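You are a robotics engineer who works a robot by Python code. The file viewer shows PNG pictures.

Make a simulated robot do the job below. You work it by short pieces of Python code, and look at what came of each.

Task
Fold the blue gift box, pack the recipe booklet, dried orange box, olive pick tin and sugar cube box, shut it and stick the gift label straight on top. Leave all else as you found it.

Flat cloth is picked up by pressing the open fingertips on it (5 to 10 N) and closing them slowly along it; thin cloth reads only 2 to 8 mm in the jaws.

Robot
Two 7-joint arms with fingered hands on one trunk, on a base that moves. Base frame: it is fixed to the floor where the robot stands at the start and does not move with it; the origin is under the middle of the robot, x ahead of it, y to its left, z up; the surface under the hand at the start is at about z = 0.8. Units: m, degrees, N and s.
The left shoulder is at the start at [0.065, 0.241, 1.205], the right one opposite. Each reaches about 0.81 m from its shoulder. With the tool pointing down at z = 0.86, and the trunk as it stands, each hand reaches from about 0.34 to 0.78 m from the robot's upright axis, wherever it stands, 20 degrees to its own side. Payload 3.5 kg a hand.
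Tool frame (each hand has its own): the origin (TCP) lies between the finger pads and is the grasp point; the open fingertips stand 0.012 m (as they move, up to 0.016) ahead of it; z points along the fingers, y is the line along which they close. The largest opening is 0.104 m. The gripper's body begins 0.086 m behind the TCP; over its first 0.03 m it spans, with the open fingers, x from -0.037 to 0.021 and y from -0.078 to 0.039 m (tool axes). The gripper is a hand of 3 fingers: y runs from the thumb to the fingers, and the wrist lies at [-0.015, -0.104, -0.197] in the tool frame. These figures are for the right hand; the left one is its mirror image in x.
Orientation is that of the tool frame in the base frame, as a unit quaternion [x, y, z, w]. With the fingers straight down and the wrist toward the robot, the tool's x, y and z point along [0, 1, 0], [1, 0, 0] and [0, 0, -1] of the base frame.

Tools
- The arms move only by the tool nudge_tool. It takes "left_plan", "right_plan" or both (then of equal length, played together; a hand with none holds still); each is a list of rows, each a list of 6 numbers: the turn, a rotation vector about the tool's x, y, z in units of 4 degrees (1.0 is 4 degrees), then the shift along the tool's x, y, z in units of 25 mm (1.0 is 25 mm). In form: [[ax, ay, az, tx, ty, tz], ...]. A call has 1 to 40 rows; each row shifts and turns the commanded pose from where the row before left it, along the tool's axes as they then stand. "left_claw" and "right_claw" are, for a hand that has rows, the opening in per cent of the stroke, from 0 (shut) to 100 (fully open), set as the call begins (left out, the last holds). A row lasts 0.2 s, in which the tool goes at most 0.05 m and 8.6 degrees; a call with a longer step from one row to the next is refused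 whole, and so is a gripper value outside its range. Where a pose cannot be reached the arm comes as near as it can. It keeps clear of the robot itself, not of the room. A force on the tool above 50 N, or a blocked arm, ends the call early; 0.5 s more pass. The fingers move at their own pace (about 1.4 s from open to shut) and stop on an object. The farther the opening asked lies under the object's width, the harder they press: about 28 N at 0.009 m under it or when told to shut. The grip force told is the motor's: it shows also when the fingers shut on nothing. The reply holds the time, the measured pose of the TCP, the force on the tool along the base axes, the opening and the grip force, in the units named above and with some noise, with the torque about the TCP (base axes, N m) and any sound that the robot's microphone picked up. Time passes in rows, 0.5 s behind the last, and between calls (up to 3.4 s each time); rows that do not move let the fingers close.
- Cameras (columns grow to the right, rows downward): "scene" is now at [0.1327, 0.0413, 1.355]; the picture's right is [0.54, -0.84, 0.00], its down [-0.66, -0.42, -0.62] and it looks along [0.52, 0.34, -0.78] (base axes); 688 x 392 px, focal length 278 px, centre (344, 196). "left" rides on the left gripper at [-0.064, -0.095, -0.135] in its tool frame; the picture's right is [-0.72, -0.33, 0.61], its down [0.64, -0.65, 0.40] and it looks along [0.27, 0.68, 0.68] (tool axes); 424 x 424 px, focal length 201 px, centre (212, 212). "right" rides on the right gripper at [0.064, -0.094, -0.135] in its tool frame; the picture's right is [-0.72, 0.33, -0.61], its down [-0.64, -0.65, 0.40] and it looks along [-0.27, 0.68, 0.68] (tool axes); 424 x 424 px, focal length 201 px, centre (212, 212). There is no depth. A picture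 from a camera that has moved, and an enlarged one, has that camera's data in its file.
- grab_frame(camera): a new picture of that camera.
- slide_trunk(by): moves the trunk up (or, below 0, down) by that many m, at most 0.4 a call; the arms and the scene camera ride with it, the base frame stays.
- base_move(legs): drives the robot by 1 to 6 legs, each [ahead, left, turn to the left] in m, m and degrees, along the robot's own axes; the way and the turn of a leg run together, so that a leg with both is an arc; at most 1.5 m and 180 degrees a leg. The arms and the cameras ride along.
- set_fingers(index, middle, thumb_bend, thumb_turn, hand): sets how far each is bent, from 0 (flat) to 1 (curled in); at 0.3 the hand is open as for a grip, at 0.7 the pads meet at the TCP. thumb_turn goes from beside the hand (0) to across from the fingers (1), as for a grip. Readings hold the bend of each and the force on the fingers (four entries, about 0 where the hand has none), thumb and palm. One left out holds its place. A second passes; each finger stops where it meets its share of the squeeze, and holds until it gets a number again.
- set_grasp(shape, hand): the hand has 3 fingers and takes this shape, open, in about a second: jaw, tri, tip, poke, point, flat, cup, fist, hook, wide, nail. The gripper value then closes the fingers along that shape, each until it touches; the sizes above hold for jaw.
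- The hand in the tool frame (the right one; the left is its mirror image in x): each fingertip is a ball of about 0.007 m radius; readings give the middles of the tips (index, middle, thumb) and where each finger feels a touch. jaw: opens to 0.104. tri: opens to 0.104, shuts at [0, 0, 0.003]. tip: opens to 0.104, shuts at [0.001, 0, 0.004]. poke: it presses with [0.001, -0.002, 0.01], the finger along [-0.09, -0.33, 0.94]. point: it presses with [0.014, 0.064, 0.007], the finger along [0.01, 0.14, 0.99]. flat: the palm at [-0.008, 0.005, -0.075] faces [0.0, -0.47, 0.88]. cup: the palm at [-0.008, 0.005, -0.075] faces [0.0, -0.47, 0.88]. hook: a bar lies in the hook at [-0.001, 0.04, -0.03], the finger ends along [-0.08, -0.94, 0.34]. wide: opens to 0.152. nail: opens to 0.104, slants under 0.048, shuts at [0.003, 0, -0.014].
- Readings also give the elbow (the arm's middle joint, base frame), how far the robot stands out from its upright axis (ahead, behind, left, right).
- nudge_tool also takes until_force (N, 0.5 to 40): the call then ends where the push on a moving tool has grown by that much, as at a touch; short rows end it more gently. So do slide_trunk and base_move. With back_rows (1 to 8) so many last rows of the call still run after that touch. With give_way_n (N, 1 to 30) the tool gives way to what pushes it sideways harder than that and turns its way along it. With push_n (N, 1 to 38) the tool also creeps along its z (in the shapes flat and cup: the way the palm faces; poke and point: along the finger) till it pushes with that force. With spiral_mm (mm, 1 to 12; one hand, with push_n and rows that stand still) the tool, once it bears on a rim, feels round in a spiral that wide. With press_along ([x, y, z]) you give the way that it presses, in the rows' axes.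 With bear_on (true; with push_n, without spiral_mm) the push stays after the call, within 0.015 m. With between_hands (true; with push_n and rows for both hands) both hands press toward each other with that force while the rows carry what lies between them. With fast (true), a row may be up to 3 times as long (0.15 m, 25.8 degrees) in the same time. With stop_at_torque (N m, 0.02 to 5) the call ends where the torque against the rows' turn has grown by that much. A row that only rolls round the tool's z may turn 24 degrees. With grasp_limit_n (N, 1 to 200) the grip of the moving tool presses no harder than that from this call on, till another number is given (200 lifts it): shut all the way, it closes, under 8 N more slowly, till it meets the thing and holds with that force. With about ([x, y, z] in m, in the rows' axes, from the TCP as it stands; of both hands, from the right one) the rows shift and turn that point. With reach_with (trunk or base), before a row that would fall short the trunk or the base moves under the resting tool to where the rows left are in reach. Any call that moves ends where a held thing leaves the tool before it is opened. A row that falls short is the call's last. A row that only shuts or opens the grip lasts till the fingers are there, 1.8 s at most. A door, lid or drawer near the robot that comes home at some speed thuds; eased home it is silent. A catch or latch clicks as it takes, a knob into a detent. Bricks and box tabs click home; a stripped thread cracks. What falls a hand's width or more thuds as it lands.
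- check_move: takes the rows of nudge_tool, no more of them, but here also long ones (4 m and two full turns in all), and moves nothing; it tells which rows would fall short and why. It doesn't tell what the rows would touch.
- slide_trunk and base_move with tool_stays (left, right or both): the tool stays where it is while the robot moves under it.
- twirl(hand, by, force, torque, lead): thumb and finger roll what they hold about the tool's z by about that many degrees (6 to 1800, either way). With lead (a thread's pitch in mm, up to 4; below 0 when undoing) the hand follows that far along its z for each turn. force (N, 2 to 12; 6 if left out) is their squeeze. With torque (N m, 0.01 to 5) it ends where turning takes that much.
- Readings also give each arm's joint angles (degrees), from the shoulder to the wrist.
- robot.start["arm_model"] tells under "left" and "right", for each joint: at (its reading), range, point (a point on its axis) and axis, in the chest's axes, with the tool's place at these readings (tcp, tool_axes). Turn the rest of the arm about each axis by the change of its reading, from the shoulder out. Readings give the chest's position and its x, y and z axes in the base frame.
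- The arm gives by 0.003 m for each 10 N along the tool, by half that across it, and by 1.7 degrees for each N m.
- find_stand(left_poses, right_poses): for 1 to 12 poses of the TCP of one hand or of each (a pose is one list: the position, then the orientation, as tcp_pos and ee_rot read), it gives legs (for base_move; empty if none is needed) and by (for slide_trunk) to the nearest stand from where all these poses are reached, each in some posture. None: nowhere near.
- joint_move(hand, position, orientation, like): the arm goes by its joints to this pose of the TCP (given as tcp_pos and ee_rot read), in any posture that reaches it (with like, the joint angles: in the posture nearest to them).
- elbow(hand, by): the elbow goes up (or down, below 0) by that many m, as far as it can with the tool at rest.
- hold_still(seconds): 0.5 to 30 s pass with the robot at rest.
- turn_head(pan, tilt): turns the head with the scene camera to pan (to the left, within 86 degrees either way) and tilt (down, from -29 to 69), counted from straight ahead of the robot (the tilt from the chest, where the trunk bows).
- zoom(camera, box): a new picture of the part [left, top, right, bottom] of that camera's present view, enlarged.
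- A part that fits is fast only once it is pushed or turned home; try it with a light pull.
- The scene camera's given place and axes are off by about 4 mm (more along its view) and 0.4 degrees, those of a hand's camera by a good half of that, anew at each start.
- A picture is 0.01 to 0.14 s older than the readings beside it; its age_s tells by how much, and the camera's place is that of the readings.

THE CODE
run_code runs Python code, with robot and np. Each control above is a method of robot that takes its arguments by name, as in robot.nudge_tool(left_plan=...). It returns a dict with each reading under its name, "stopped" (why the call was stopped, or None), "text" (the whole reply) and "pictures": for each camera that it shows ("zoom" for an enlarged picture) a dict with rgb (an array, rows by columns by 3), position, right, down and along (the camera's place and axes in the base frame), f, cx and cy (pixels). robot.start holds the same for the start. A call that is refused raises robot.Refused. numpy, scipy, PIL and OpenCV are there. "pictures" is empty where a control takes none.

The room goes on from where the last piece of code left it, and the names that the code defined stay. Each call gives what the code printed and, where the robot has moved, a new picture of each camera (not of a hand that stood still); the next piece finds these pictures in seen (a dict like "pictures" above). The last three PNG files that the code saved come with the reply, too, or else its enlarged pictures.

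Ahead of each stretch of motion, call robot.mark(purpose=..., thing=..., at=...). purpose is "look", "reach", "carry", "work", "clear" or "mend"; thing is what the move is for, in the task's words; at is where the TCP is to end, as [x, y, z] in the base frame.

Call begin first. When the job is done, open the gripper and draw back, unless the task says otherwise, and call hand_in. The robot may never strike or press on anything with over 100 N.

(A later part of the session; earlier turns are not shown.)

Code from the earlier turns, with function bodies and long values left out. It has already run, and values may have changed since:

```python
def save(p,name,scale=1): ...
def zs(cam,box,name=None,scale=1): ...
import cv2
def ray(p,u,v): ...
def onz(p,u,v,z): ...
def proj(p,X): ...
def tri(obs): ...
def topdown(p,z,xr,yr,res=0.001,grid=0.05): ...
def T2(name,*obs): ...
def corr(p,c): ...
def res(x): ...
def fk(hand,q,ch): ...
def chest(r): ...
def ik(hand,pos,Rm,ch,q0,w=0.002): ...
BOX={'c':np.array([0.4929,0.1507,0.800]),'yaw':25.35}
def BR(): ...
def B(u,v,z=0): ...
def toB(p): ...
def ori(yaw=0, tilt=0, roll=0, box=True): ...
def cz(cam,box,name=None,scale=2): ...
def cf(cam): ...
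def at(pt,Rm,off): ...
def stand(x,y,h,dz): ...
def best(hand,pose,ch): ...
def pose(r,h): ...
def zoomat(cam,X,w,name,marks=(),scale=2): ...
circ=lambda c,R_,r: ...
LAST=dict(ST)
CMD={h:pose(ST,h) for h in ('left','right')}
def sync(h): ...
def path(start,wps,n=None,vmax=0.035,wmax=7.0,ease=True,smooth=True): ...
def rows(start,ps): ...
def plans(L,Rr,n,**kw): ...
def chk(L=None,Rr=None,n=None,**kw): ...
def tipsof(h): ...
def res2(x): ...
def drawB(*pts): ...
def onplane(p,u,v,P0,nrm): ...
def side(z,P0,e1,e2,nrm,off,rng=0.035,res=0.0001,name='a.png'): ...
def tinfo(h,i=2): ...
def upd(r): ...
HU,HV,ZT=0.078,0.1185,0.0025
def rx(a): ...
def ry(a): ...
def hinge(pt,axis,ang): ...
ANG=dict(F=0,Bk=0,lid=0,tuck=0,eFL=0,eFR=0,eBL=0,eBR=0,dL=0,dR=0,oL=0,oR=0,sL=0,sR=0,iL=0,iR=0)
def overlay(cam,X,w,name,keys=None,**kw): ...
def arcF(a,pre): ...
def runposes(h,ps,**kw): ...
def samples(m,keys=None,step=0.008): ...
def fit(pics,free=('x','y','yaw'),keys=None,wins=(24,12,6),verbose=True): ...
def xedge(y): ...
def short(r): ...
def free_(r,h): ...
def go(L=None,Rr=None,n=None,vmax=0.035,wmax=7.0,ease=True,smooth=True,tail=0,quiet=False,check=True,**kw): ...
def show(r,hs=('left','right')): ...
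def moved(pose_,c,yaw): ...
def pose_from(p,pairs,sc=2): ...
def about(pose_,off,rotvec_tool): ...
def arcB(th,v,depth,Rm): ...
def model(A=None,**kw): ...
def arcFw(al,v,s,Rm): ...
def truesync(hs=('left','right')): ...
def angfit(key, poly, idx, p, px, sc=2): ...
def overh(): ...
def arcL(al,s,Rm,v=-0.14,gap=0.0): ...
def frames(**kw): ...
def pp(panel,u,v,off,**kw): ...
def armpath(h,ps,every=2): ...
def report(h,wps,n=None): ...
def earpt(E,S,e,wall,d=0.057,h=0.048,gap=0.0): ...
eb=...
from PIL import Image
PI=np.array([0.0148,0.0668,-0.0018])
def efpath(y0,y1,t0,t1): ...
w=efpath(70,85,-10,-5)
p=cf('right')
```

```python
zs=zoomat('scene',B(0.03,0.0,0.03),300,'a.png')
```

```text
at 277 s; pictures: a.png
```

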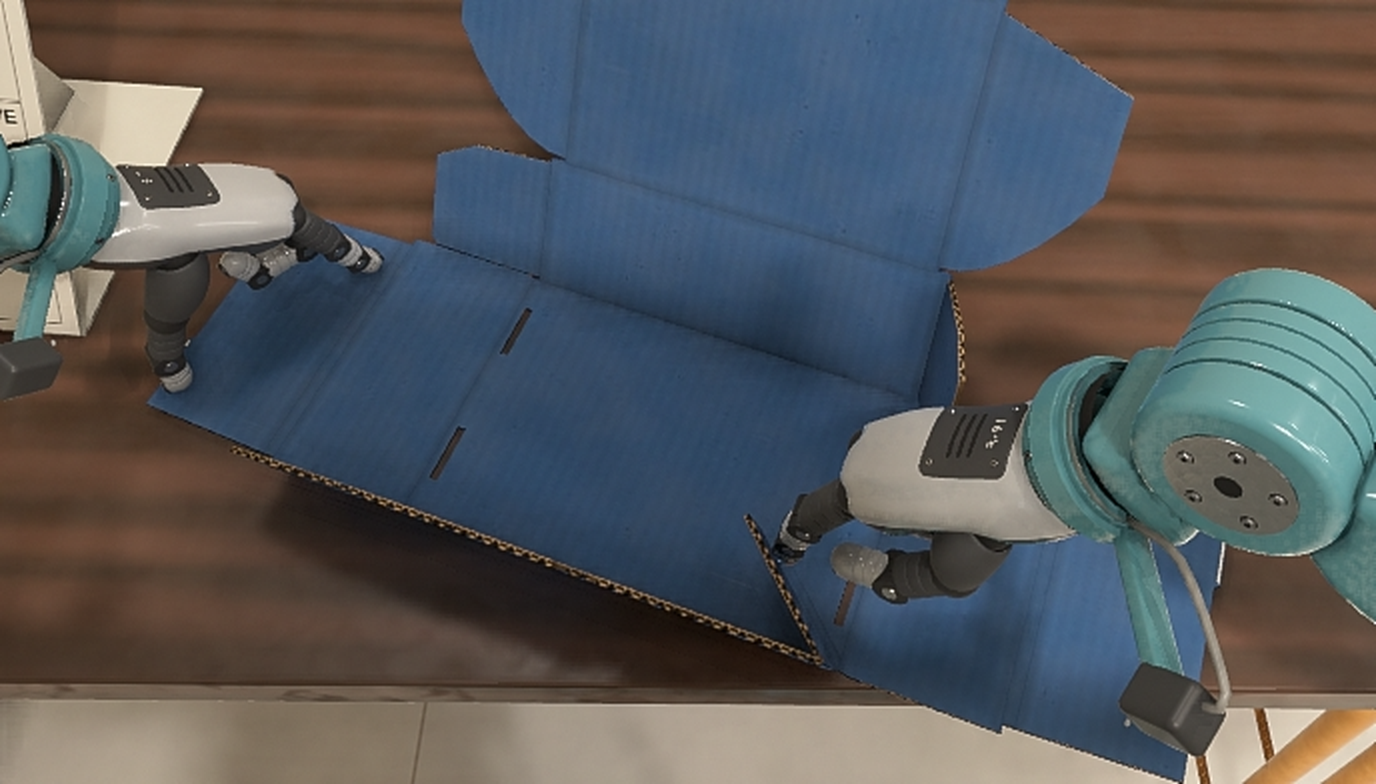

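```python
pose_from(zs,[((-.0785,-.1993),(1001,733)),((-.071,.2826),(149,403)),((.0785,.1993),(416,241)),((-.071,-.2826),(1181,783)),((0.0565,.1125),(528,309)),((-0.0565,.1125),(434,478))])
print(BOX); ANG.update(eFR=140,eBR=75)
fit([zs],free=('x','y','yaw','F','Bk','lid'),keys=['oR','iR','oL','iL','F','eFL','dL','dR','eBL'],wins=(10,6))
overh()
z=overlay('scene',B(0.03,0.0,0.03),300,'a.png')
```

```text
{'c': array([0.42267565, 0.08869108, 0.8       ]), 'yaw': np.float64(-14.248879839477864)}
{'x': np.float64(425.0), 'y': np.float64(89.1), 'yaw': np.float64(-14.6), 'F': np.float64(72.6), 'Bk': np.float64(66.5), 'lid': np.float64(-6.5)} n 122 med 0.48
baseFL [0.38  0.223] overhang -0.093; wingL [0.428 0.38 ] overhang -0.157; baseFR [ 0.32  -0.006] overhang -0.011; wingR [ 0.285 -0.166] overhang 0.039; 
Traceback (most recent call last):
  File "code76", line 5, in <module>
    z=overlay('scene',B(0.03,0.0,0.03),300,'a.png')
  File "code30", line 30, in overlay
    m=model(**kw); return zoomat(cam,X,w,name,[v for k,v in m.items() if keys is None or k in keys])
                          ~~~~~~^^^^^^^^^^^^^^^^^^^^^^^^^^^^^^^^^^^^^^^^^^^^^^^^^^^^^^^^^^^^^^^^^^^^
  File "code16", line 8, in zoomat
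    z=cz(cam,[l,t,l+w,t+h])
  File "code14", line 33, in cz
    def cz(cam,box,name=None,scale=2): return corr(zs(cam,box,name,scale),CAL[cam])
                                                   ~~^^^^^^^^^^^^^^^^^^^^
TypeError: 'dict' object is not callable
at 279 s; pictures: none, as the robot has not moved
```

```python
pic0=zs
def zs(cam,box,name=None,scale=2):
    p=robot.zoom(camera=cam,box=[float(b) for b in box])['pictures']['zoom']
    if name: Image.fromarray(p['rgb'].astype(np.uint8)).resize((int(p['rgb'].shape[1]*scale),int(p['rgb'].shape[0]*scale)),Image.LANCZOS).save(name)
    return p
z=overlay('scene',B(0.03,0.0,0.03),300,'a.png')
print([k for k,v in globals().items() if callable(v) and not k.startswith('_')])
```

```text
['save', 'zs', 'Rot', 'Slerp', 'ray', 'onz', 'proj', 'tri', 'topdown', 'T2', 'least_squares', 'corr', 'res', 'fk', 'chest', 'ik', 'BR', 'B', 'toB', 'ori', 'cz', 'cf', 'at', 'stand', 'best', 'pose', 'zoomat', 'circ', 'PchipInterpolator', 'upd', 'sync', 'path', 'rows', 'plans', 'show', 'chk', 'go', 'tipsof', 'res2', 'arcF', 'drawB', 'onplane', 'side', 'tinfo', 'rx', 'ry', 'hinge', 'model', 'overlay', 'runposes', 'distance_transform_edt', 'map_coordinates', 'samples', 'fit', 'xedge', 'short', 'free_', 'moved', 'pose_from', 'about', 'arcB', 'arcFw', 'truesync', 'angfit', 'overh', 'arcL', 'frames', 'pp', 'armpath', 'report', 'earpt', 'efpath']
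at 281 s; pictures: a.png
```

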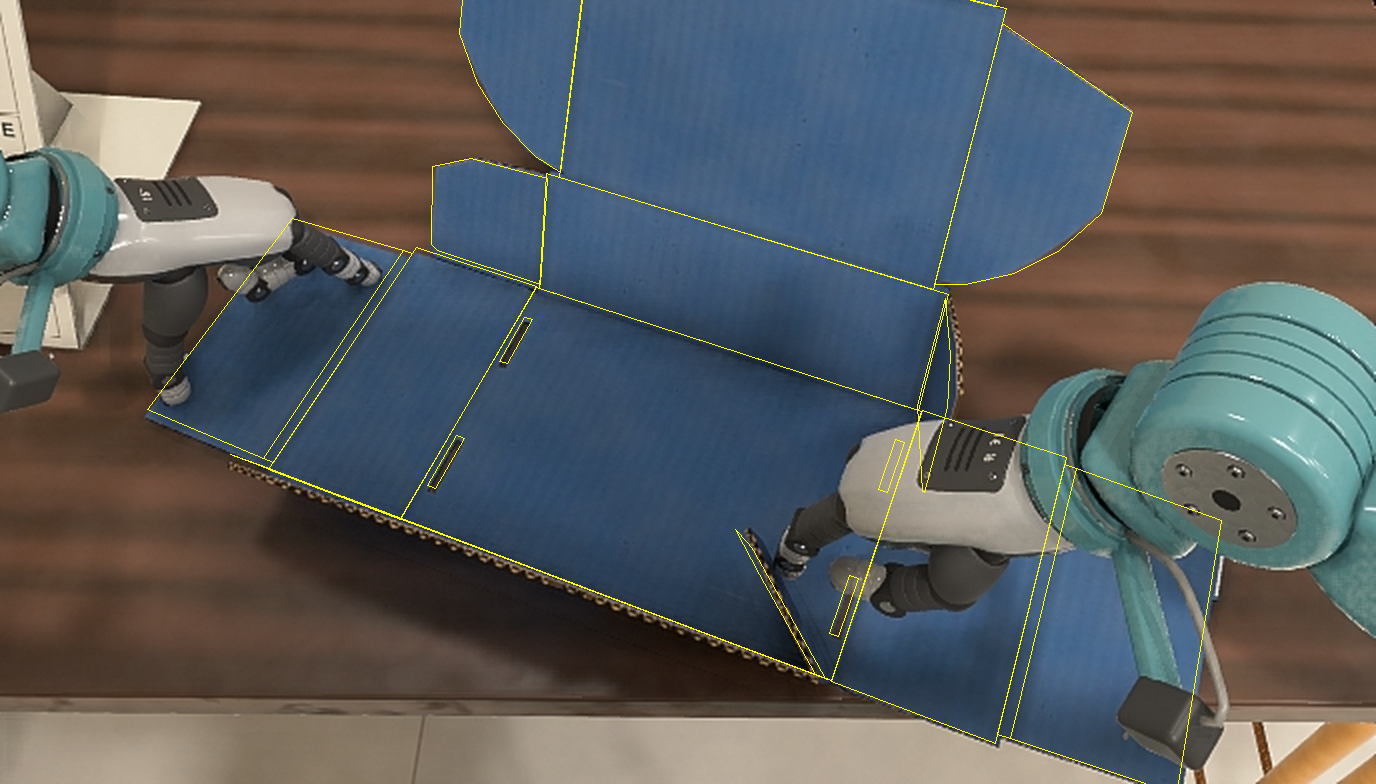

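```python
r=upd(robot.check_move(left_plan=[[0]*6]) and LAST)
print(LAST['left_fingertips'], LAST['right_fingertips'])
pL,RL=pose(LAST,'left'); print(toB(pL), LAST.keys())
def toolview(cam,h,name,x0=0.0,w=150):
    p0,Rm=pose(LAST,h)
    z=zoomat(cam,p0+Rm@np.array([0,-0.01,-0.06]),w,None)
    ys=np.arange(-0.13,0.09,0.00025); zz=np.arange(-0.17,0.03,0.00025)
    Y,Z=np.meshgrid(ys,zz); P=p0+np.c_[np.full(Y.size,x0),Y.ravel(),Z.ravel()]@Rm.T
    uv=proj(z,P).astype(np.float32)
    im=cv2.remap(z['rgb'].astype(np.uint8),uv[:,0].reshape(Y.shape)-.5,uv[:,1].reshape(Y.shape)-.5,cv2.INTER_CUBIC)
    for y in np.arange(-0.12,0.09,0.02):
        c=int((y-ys[0])/0.00025); cv2.line(im,(c,0),(c,im.shape[0]),(255,255,0),1); cv2.putText(im,'%d'%round(y*1000),(c+2,12),0,0.45,(255,0,0),1)
    for q in np.arange(-0.16,0.03,0.02):
        c=int((q-zz[0])/0.00025); cv2.line(im,(0,c),(im.shape[1],c),(255,255,0),1); cv2.putText(im,'%d'%round(q*1000),(2,c-2),0,0.45,(255,0,0),1)
    Image.fromarray(im).save(name)
toolview('right','left','a.png',w=130)
```

```text
[[0.0003, 0.06, 0.0016], [0.0092, -0.0041, -0.0472], [-0.0013, -0.0599, 0.0015]] [[0.0128, 0.0647, -0.001], [-0.0097, -0.007, -0.0579], [0.018, 0.0311, -0.0268]]
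[-0.00372129  0.24263545  0.0099    ] dict_keys(['stopped', 'text', 'time_s', 'left_tcp_pos', 'left_ee_rot', 'left_ft_force', 'left_torque', 'left_gripper_width', 'left_gripper_force', 'left_shape', 'left_bend', 'left_finger forces', 'left_fingertips', 'left_joint angles', 'left_elbow', 'right_tcp_pos', 'right_ee_rot', 'right_ft_force', 'right_torque', 'right_gripper_width', 'right_gripper_force', 'right_shape', 'right_bend', 'right_finger forces', 'right_fingertips', 'right_joint angles', 'right_elbow', 'trunk travel left (down, up)', 'robot x, y, heading', 'stands out', 'chest position', 'chest axes', 'head pan, tilt', 'pictures', 'arm_model', "left joints allow a turn about the tool's z of", "right joints allow a turn about the tool's z of", 'stopped in row 8 (left hand)', 'left_mean force', 'left_still pressing with', 'right_mean force', 'stopped in row 9 (right hand)', 'stopped in row 8 (right hand)', 'stopped in row 6 (right hand)', 'right hand out of reach, approached as far as the arm can', 'stopped in row 2 (left hand)'])
at 283 s; pictures: scene, a.png
```

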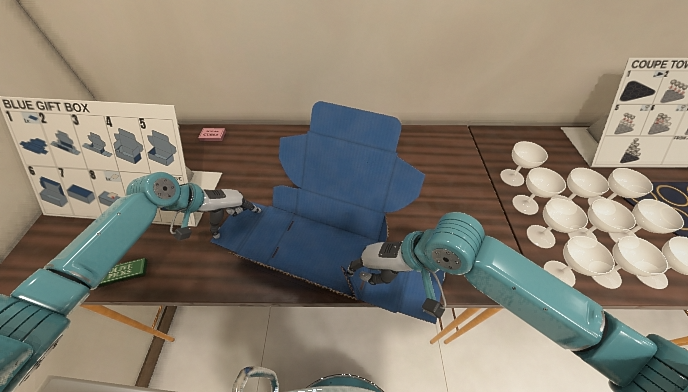

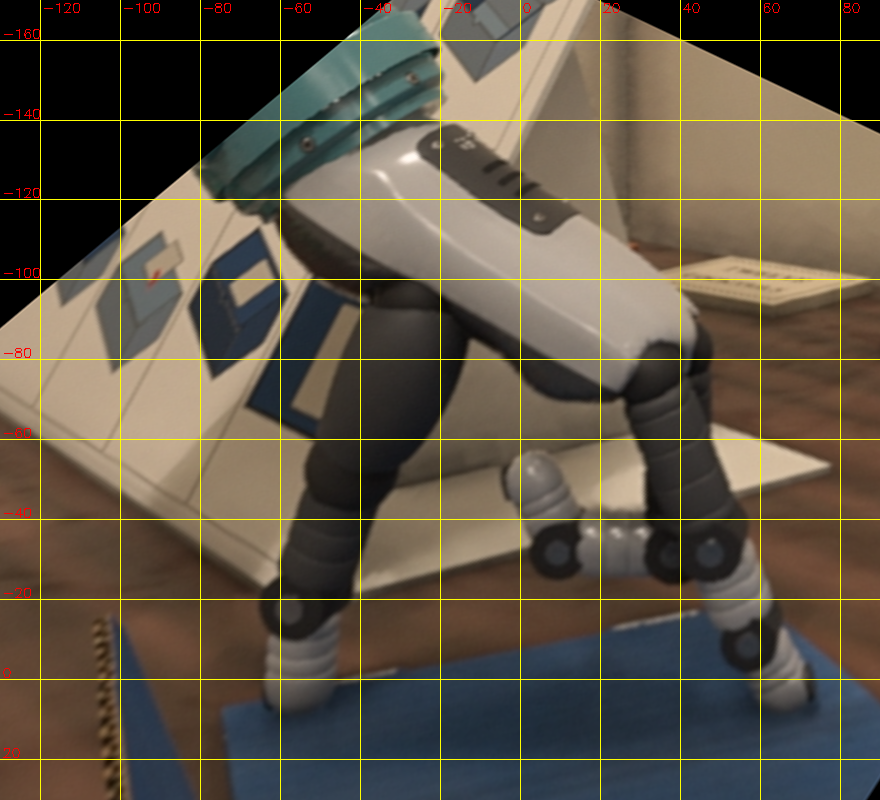

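```python
BOX['c'][:2]=[0.4243,0.089]; BOX['yaw']=-14.4
ANG.update(F=80,eFR=78,eBR=77)
truesync()
print(toB(CMD['left'][0]),toB(CMD['right'][0]))
FM=np.array([-0.0025,0.041,0.007])
def tipw(w,z,u,tilt,off=None,yaw=90): return at(B(u,-HV-w,z),ori(yaw,tilt),FM if off is None else off)
def pol(th,r,u,tilt): return tipw(r*np.cos(np.radians(th)),ZT+r*np.sin(np.radians(th)),u,tilt)
Lw=[(B(-0.012,0.243,0.035),ori(-26,-4)),(B(-0.06,0.225,0.06),ori(-12,-16)),(B(-0.071,0.15,0.062),ori(0,-22)),(B(-0.069,0.065,0.06),ori(0,-22)),(B(-0.06,0.047,0.043),ori(0,-22))]
Rw=[at(B(-0.024,-0.10,0.075),ori(85,-2),PI),at(B(-0.02,-0.14,0.105),ori(86,8),PI),at(B(-0.045,-0.24,0.095),ori(89,32),PI),tipw(0.19,0.025,-0.064,46)]
chk(Lw,Rw)
report('left',Lw); report('right',Rw)
sc=[tipw(0.183,-0.015,-0.064,50),tipw(0.166,-0.033,-0.064,50),tipw(0.147,-0.03,-0.064,50),pol(0,0.143,-0.064,50),pol(20,0.142,-0.058,49),pol(40,0.141,-0.04,47),pol(60,0.14,-0.02,45),pol(86,0.14,-0.003,42)]
chk(None,Rw+sc,n=40); report('right',Rw+sc)
```

```text
[-0.00298906  0.23979263  0.00132247] [-0.03965284 -0.14966319  0.0578201 ]
every row is in reach
left fingertips at the last pose, as now bent (base frame): [[0.432, 0.136, 0.819], [0.393, 0.155, 0.888], [0.324, 0.164, 0.864]]
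right fingertips at the last pose, as now bent (base frame): [[0.272, -0.179, 0.846], [0.273, -0.273, 0.836], [0.258, -0.219, 0.841]]
[ 19  42 -19  91  55 -66 -23] elbow [0.13 0.43 1.07] wrist [0.41 0.38 1.06] 0
[ 16  41 -21 104  42 -80   3] elbow [0.12 0.43 1.06] wrist [0.38 0.33 1.08] 0
[ 19  32 -31 111  30 -91  23] elbow [0.14 0.39 1.04] wrist [0.36 0.23 1.08] 0
[ 22  25 -40 108  24 -90  29] elbow [0.15 0.35 1.02] wrist [0.36 0.17 1.07] 0
[ 31  34 -53 111  51 -64 -16] elbow [ 0.18 -0.39  1.06] wrist [ 0.35 -0.17  1.08] 0
[ 13  50 -37 113  82 -44 -49] elbow [ 0.1  -0.46  1.08] wrist [ 0.32 -0.29  1.05] 0
[-10  40 -10  97 112 -60 -96] elbow [ 0.02 -0.43  1.05] wrist [ 0.28 -0.39  0.96] 0
[  -9   31   -4   72  122  -80 -120] elbow [ 0.01 -0.39  1.02] wrist [ 0.24 -0.44  0.86] 0
every row is in reach
right fingertips at the last pose, as now bent (base frame): [[0.376, -0.019, 0.961], [0.377, -0.112, 0.958], [0.362, -0.058, 0.961]]
[ 31  31 -56 110  46 -66 -12] elbow [ 0.18 -0.37  1.05] wrist [ 0.34 -0.15  1.07] 0
[ 22  48 -45 115  70 -48 -33] elbow [ 0.13 -0.45  1.08] wrist [ 0.33 -0.26  1.07] 0
[ -7  43 -14 103 105 -54 -85] elbow [ 0.03 -0.44  1.06] wrist [ 0.29 -0.37  0.99] 0
[ -10   31   -3   74  121  -79 -118] elbow [ 0.01 -0.4   1.03] wrist [ 0.24 -0.44  0.87] 0
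[   3   21   -7   47  118  -86 -133] elbow [ 0.07 -0.34  1.  ] wrist [ 0.25 -0.4   0.79] 0
[  -9   25   -3   82  116  -76 -111] elbow [ 0.01 -0.37  1.01] wrist [ 0.26 -0.38  0.88] 0
[ -5  26  -7  98 107 -66 -91] elbow [ 0.03 -0.37  1.01] wrist [ 0.31 -0.34  0.96] 0
[  4  22 -14 101  96 -60 -78] elbow [ 0.07 -0.35  1.  ] wrist [ 0.34 -0.27  1.  ] 0
at 287 s; pictures: scene
```

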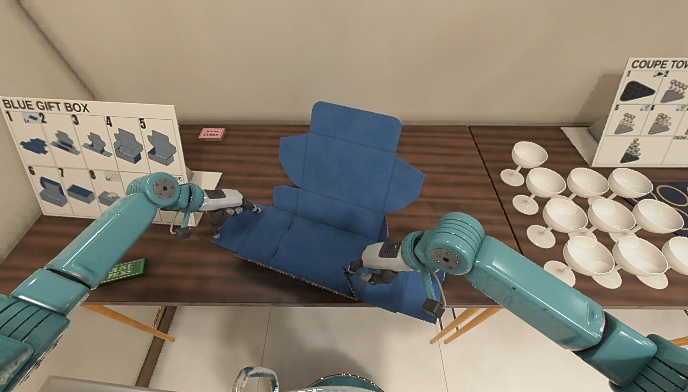

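```python
robot.mark(purpose='reach',thing='blue gift box: base (left hand) and right side wall (right hand)',at=[float(x) for x in Rw[-1][0]])
r=go(Lw,Rw,vmax=0.03,wmax=6)
r=upd(robot.set_grasp(shape='jaw',hand='right'))
tinfo('left'); tinfo('right')
z=overlay('scene',B(0.0,-0.05,0.03),300,'a.png')
p=cf('right'); Image.fromarray(p['rgb']).resize((848,848),Image.LANCZOS).save('r.png')
```

```text
t 290.4 stopped: 
  left B [-60.2  47.7  44.4] err [-0.2  0.7  1.4] 0.3deg F(B) [-1.13  1.57  3.6 ] w 0.104 g 0.1 ff [0.0, 0.1, 0.0, 0.0, 3.4, 0.1] q [20, 23, -37, 108, 22, -92, 26]
  right B [-6.590e+01 -3.392e+02  1.000e-01] err [ 0.6  2.8 -0.3] 0.1deg F(B) [ 0.51 -0.38 -0.2 ] w 0.0957 g 0.1 ff [0.0, 0.0, 0.0, 0.0, 0.0, 0.0] q [-7, 40, -19, 72, 136, -72, -126]
left tips [[-6.8, 44.7, 20.8], [-46.7, 55.6, 89.3], [-116.5, 45.9, 63.9]] touch [None, None, [-101.2, 44.9, 75.0]]
right tips [[-72.2, -296.5, 40.6], [-54.9, -298.1, 36.9], [-67.8, -375.1, -40.4]] touch None
at 293 s; pictures: scene, right, left, a.png, r.png
```

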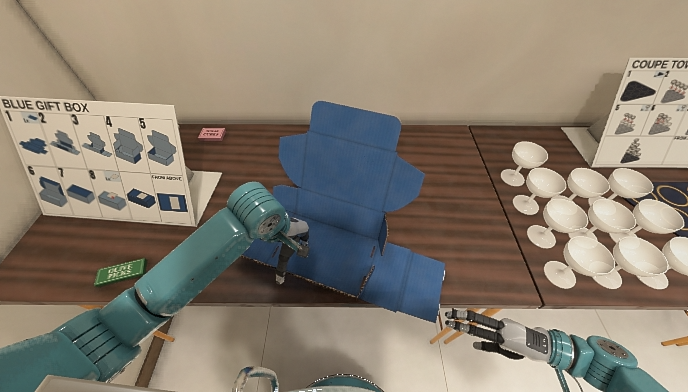

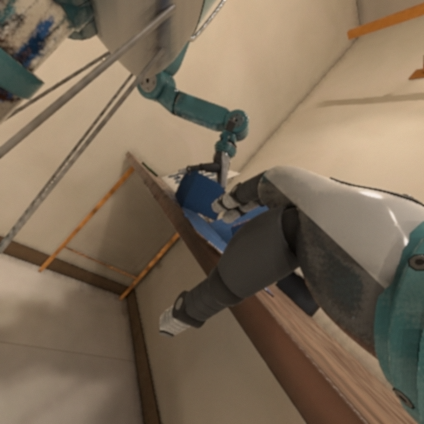

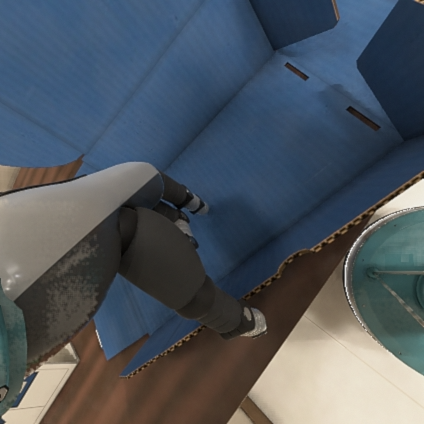

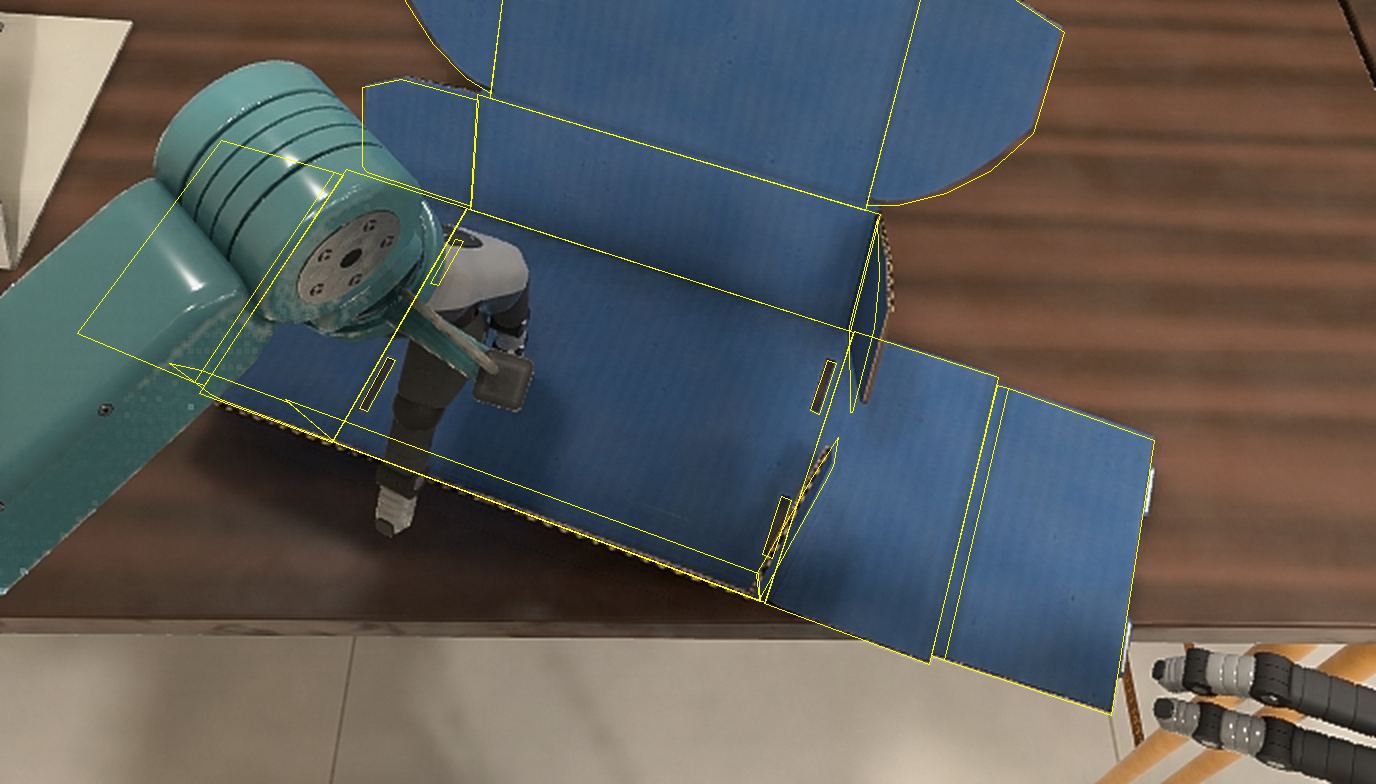

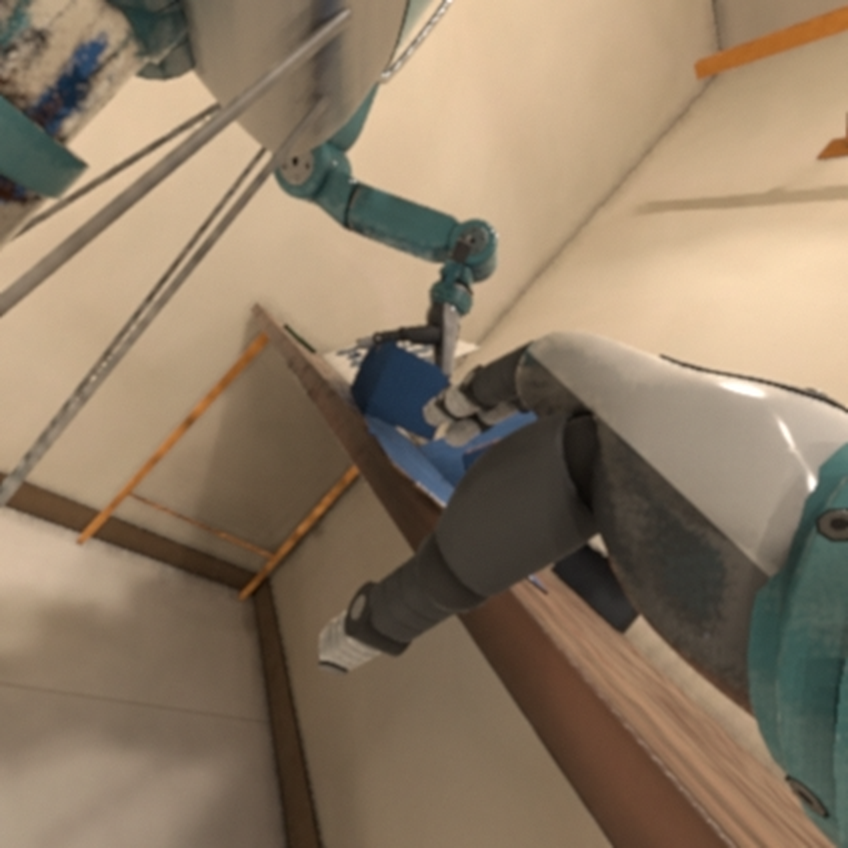

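```python
Lw=[(B(-0.05,0.047,0.047),ori(0,-22)),(B(-0.041,0.047,0.048),ori(0,-22.5)),(B(-0.044,0.047,0.042),ori(0,-23)),(B(-0.05,0.047,0.0345),ori(0,-23))]
robot.mark(purpose='work',thing='blue gift box: hold base and front wall',at=[float(x) for x in Lw[-1][0]])
r=go(Lw,None,n=8)
tinfo('left')
z=overlay('scene',B(0.0,-0.05,0.03),300,'a.png',F=90)
p=cf('left'); Image.fromarray(p['rgb']).resize((848,848),Image.LANCZOS).save('r.png')
```

```text
t 294.8 stopped: 
  left B [-50.   46.4  35.6] err [-0.  -0.6  1.1] 0.3deg F(B) [ 0.12 -0.07  1.5 ] w 0.0937 g 0.0 ff [0.0, 0.1, 0.2, 0.0, 1.9, 0.1] q [21, 22, -37, 104, 22, -91, 26]
left tips [[3.4, 44.9, 11.6], [-35.5, 55.5, 80.7], [-102.0, 46.3, 55.4]] touch [None, None, [-79.0, 44.8, 80.2]]
at 296 s; pictures: scene, left, a.png, r.png
```

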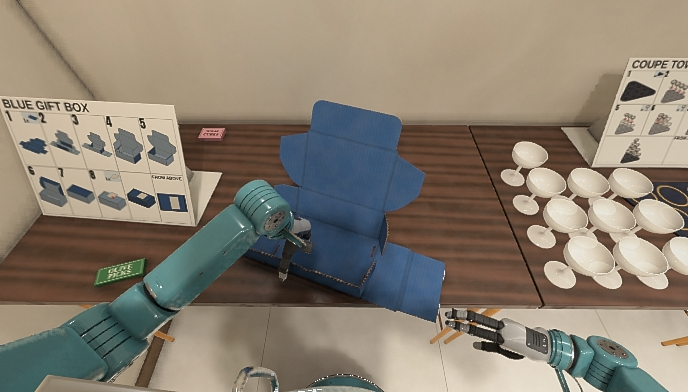

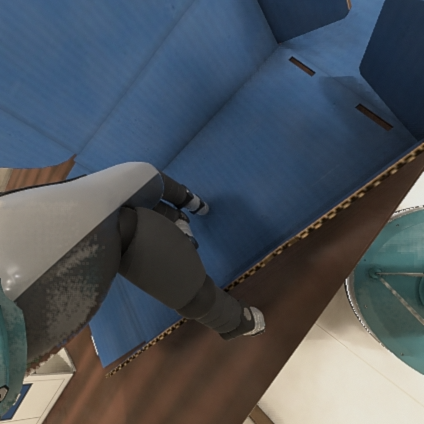

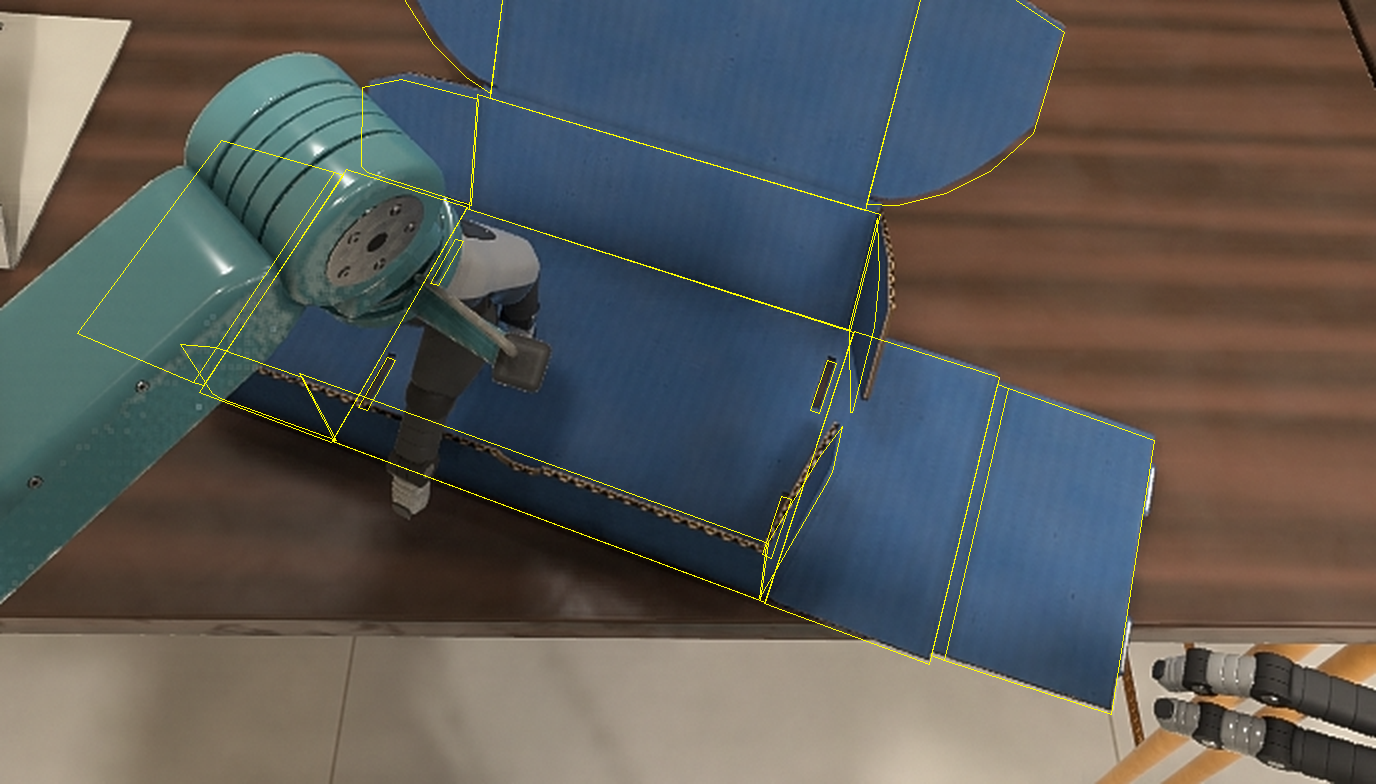

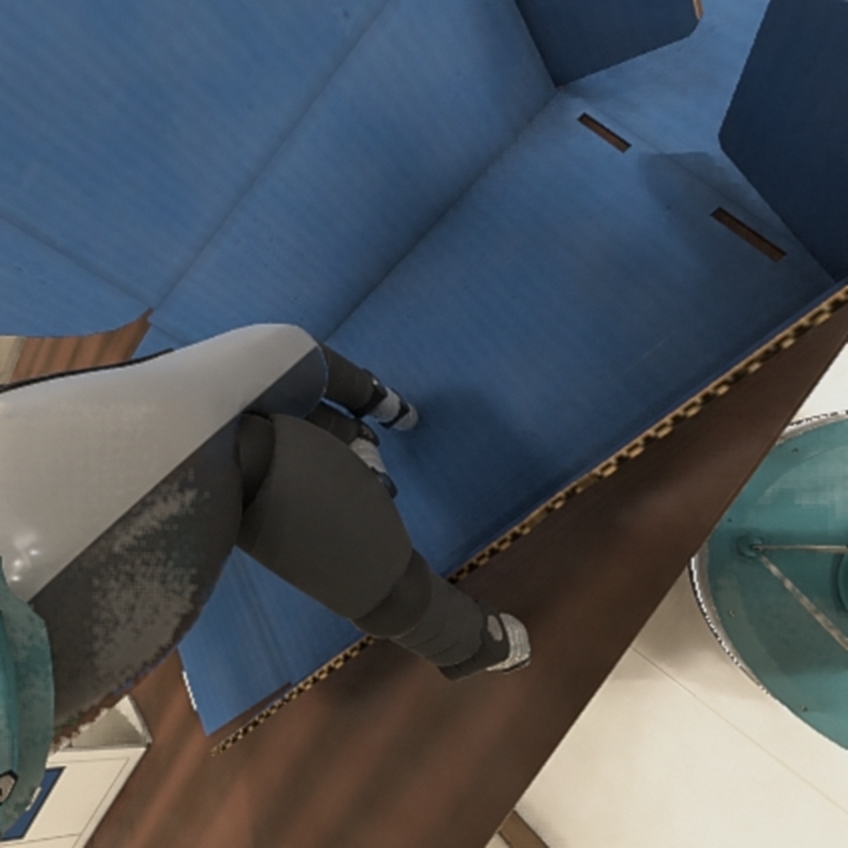

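```python
dn=CMD['left'][1].T@np.array([0,0,-1.])
r=upd(robot.nudge_tool(left_plan=[[0.]*6]*5,push_n=14,bear_on=True,press_along=[float(x) for x in dn])); show(r,['left']); sync('left')
tinfo('left'); print(r['text'][:600])
pic=zoomat('scene',B(0.03,-0.08,0.03),280,None)
fit([pic],free=('x','y','yaw','Bk','lid'),keys=['oR','iR','dL','dR','eBL'],wins=(10,6))
overh()
z=overlay('scene',B(0.0,-0.12,0.03),220,'a.png',F=90)
```

```text
t 299.5 stopped: 
  left B [-49.2  46.7  32.5] err [ 0.8 -0.3 -2. ] 1.3deg Fmean(B) [-2.04  0.19 10.92] w 0.0888 g 0.1 ff [10.5, 0.0, 0.1, 0.0, 2.2, 0.1] q [21, 22, -37, 104, 22, -89, 25]
left tips [[1.3, 46.3, 8.8], [-35.5, 56.1, 77.8], [-100.6, 45.7, 52.7]] touch [[7.4, 44.0, 2.3], None, [-77.8, 45.5, 80.5]]
time_s: 299.5
left_tcp_pos: [0.3883, 0.1465, 0.8325]
left_ee_rot: [0.776, 0.602, -0.117, -0.148]
left_ft_force: [-2.0, 1.5, 12.7]
left_mean force: [-1.93, 0.69, 10.92]
left_still pressing with: 14
left_torque: [-0.16, -0.49, 0.02]
left_gripper_width: 0.0888
left_gripper_force: 0.1
left_shape: nail
left_bend: [0.31, 0.93, 0.38, 0.97]
left_finger forces: [10.5, 0.0, 0.1, 0.0, 2.2, 0.1]
left_fingertips: [[-0.0004, 0.0556, 0.0033], [0.0092, -0.0041, -0.0472], [-0.0011, -0.0553, 0.0003]]
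left_touch: [[-0.0027, 0.0637, 0.0071], -, [-0.0014, -0.0444, -0.034]]
left_joint angles: [20.9, 21.8, -37.0, 10
{'x': np.float64(426.7), 'y': np.float64(88.6), 'yaw': np.float64(-14.4), 'Bk': np.float64(62.5), 'lid': np.float64(-0.3)} n 72 med 0.37
baseFL [0.381 0.223] overhang -0.094; wingL [0.428 0.38 ] overhang -0.157; baseFR [ 0.322 -0.007] overhang -0.013; wingR [ 0.288 -0.168] overhang 0.037;
at 301 s; pictures: scene, left, a.png
```

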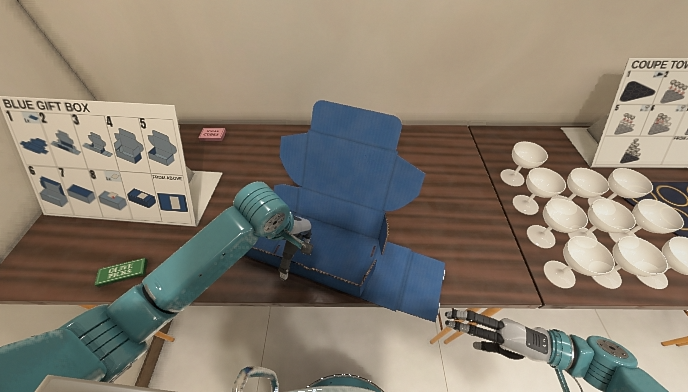

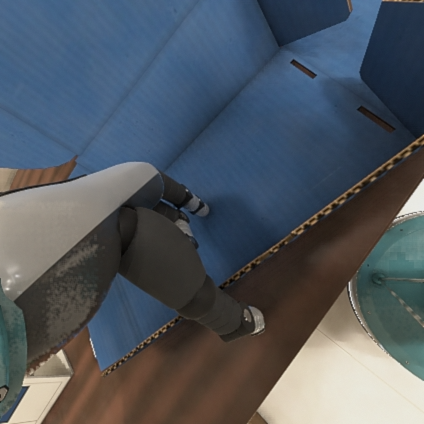

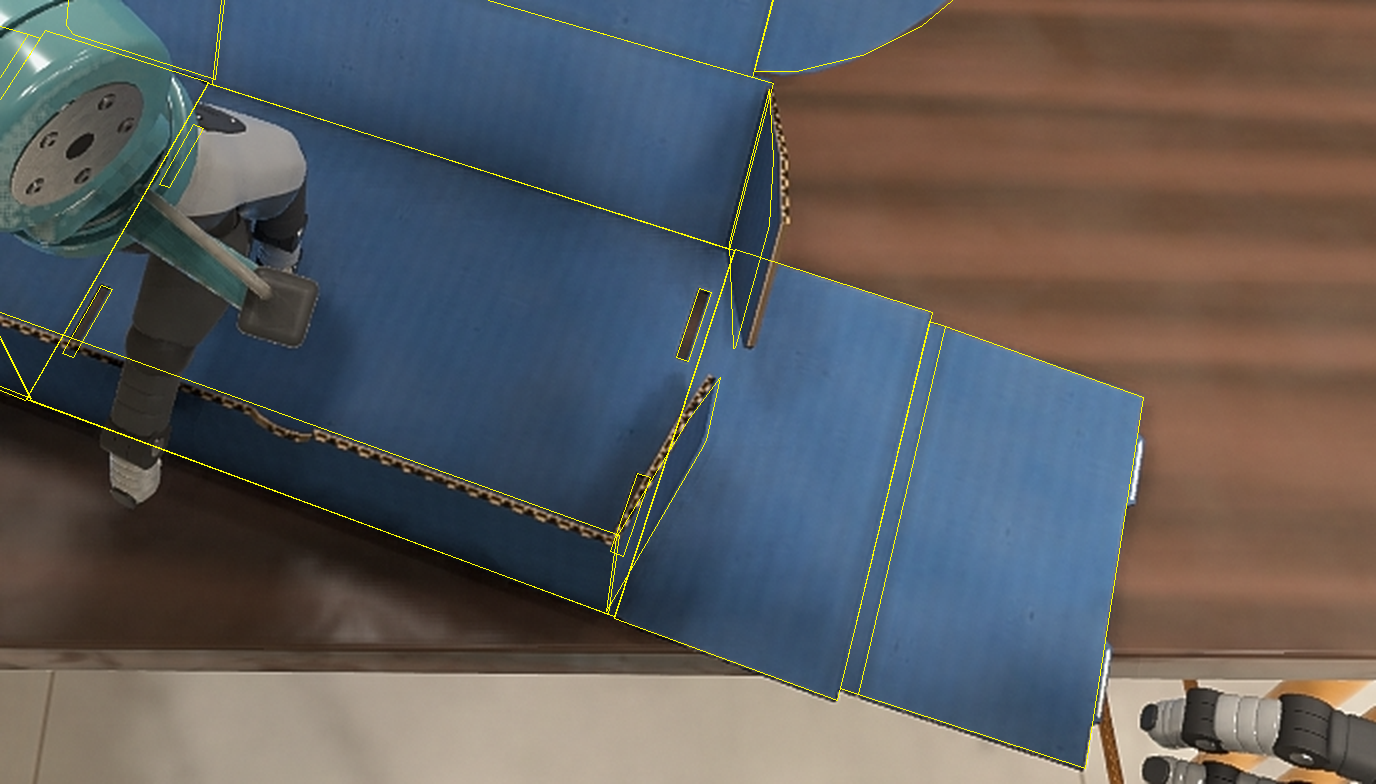

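```python
ANG.update(F=89,eFR=80,eBR=72)
sc=[tipw(0.184,-0.015,-0.064,50),tipw(0.166,-0.034,-0.064,50),tipw(0.147,-0.03,-0.063,50),pol(0,0.143,-0.063,50),pol(20,0.142,-0.057,49),pol(38,0.141,-0.042,47),pol(55,0.14,-0.025,45)]
robot.mark(purpose='work',thing='blue gift box: right side wall',at=[float(x) for x in sc[-1][0]])
r=go(None,sc,vmax=0.018,right_claw=65)
tinfo('right'); tinfo('left'); print(LAST['right_fingertips'],LAST['left_ft_force'])
z=overlay('scene',B(0.0,-0.12,0.05),220,'a.png',oR=56,sR=4,iR=4)
p=cf('left'); Image.fromarray(p['rgb']).resize((848,848),Image.LANCZOS).save('r.png')
```

```text
t 305.8 stopped: 
  right B [ -28.7 -235.1   91.9] err [-1.2 -2.4 -1.2] 0.6deg F(B) [ 0.95 -0.89 -0.7 ] w 0.0679 g 0.0 ff [0.0, 0.8, 0.1, 0.1, 0.0, 0.0] q [1, 43, -26, 97, 130, -51, -104]
right tips [[-35.2, -203.9, 117.4], [-18.4, -202.4, 118.4], [-28.7, -262.8, 60.0]] touch [None, [-18.5, -197.1, 138.5], None]
left tips [[-3.9, 45.0, 11.9], [-35.3, 55.7, 78.6], [-100.7, 42.8, 52.3]] touch [[-0.7, 42.5, 3.8], None, [-77.4, 43.6, 81.7]]
[[0.0062, 0.0401, 0.0043], [-0.0106, 0.0418, 0.0047], [0.0003, -0.0422, 0.0027]] [2.8, 0.5, 13.8]
at 307 s; pictures: scene, right, left, a.png, r.png
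```

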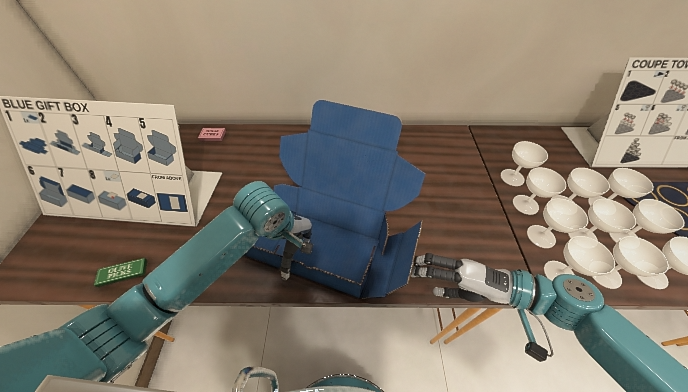

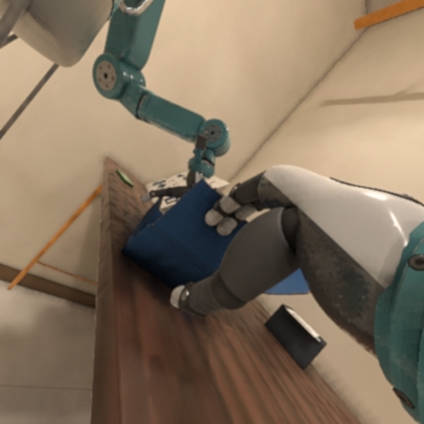

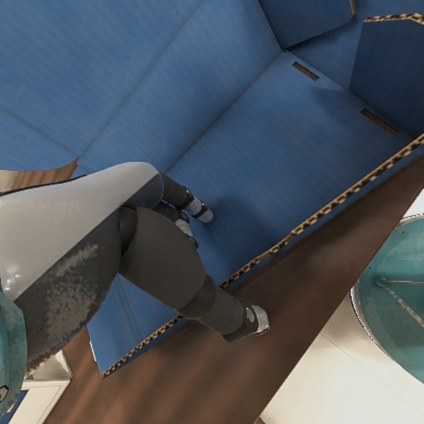

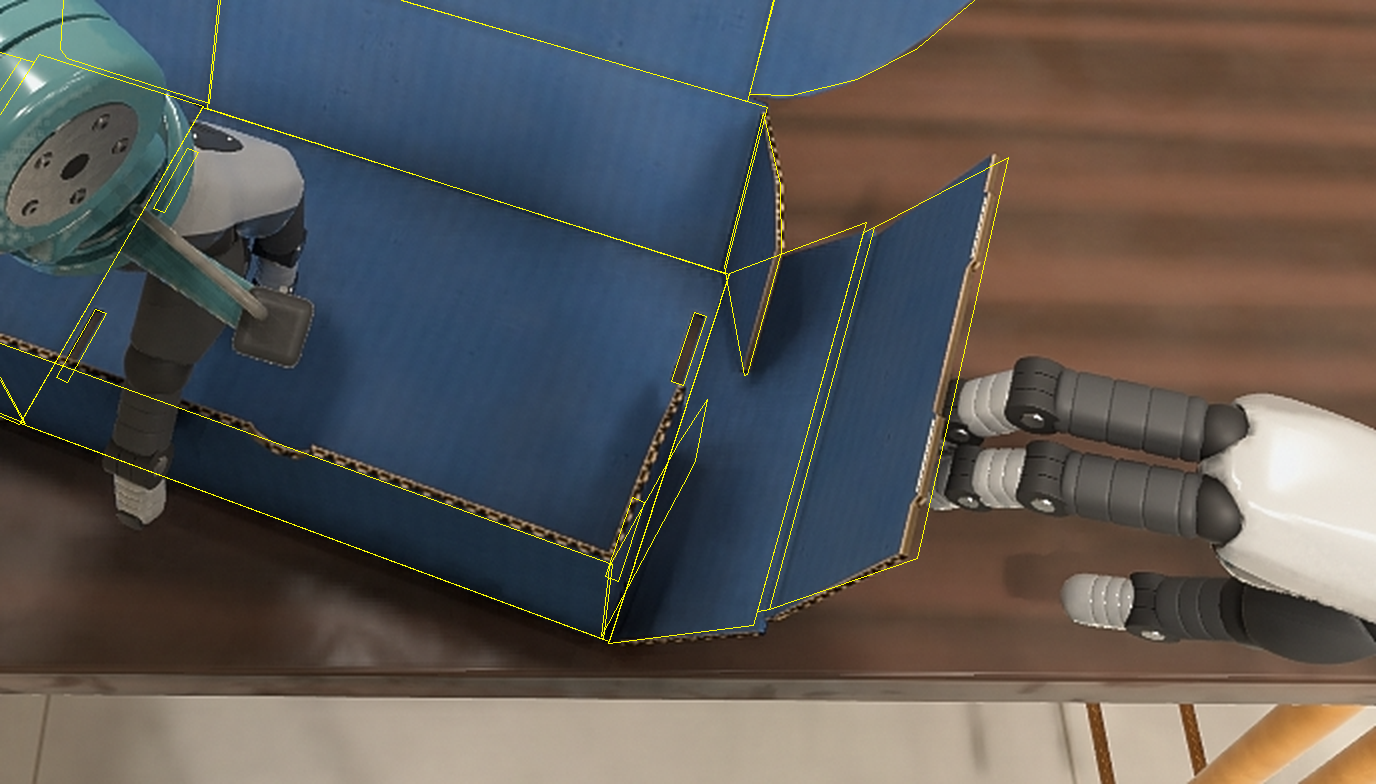

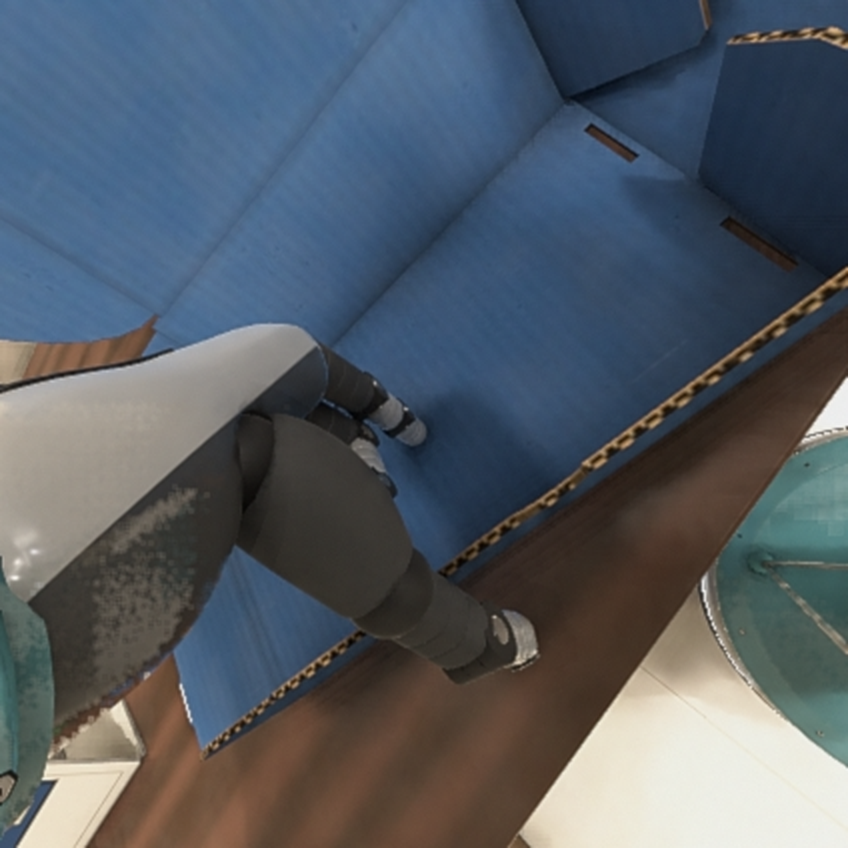

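```python
toolview('scene','right','a.png',x0=0.006,w=140)
print(LAST['right_bend'],LAST['right_touch'])
```

```text
[0.44, 0.44, 0.44, 0.99] [None, [-0.0106, 0.0598, -0.0057], None]
at 309 s; pictures: a.png
```

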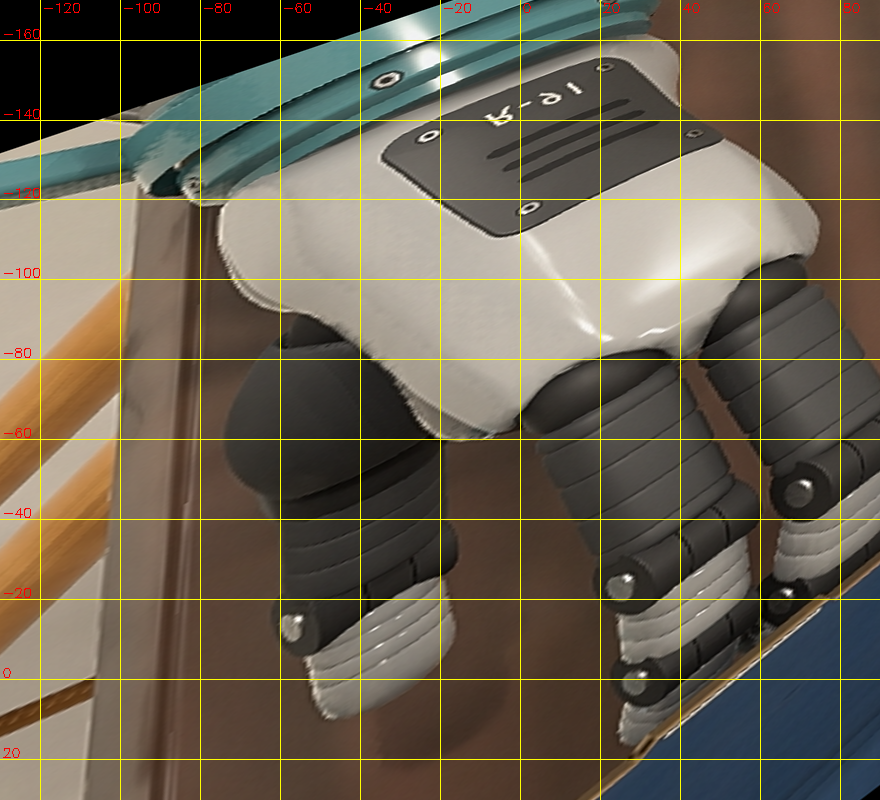

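```python
FM=np.array([-0.0025,0.041,0.0045])
def inn(phi,d,u,tilt,w0=-0.001,z0=0.0833,off=None):
    a=np.radians(phi); return tipw(w0-d*np.sin(a)+0.010*np.cos(a),z0+d*np.cos(a)+0.010*np.sin(a),u,tilt,off)
sc=[pol(70,0.14,-0.012,44),inn(0,0.058,-0.003,42),inn(20,0.059,0,40),inn(40,0.06,0,37),inn(60,0.06,0,34)]
r=go(None,sc,vmax=0.014)
tinfo('right'); tinfo('left'); print(LAST['left_ft_force'])
z=overlay('scene',B(0.0,-0.1,0.06),200,'a.png',oR=90,sR=45,iR=15,eFR=90,eBR=90)
p=cf('left'); Image.fromarray(p['rgb']).resize((848,848),Image.LANCZOS).save('r.png')
```

```text
t 314.1 stopped: 
  right B [  -1.4 -109.8  104.1] err [ 1.1 -2.8  1.3] 0.2deg F(B) [-0.35 -1.85  1.9 ] w 0.0685 g 0.1 ff [0.1, 2.5, 0.0, 0.0, 0.0, 0.0] q [26, 36, -52, 99, 99, -32, -66]
right tips [[-7.3, -73.0, 124.3], [9.2, -74.3, 123.4], [-1.7, -143.3, 78.3]] touch [None, [7.4, -70.2, 117.0], None]
left tips [[-3.6, 46.3, 10.6], [-35.1, 55.5, 78.6], [-101.1, 44.1, 51.9]] touch [[-2.0, 42.4, 3.9], None, [-76.9, 42.9, 80.7]]
[3.0, -0.5, 13.5]
at 315 s; pictures: scene, right, a.png, r.png
```

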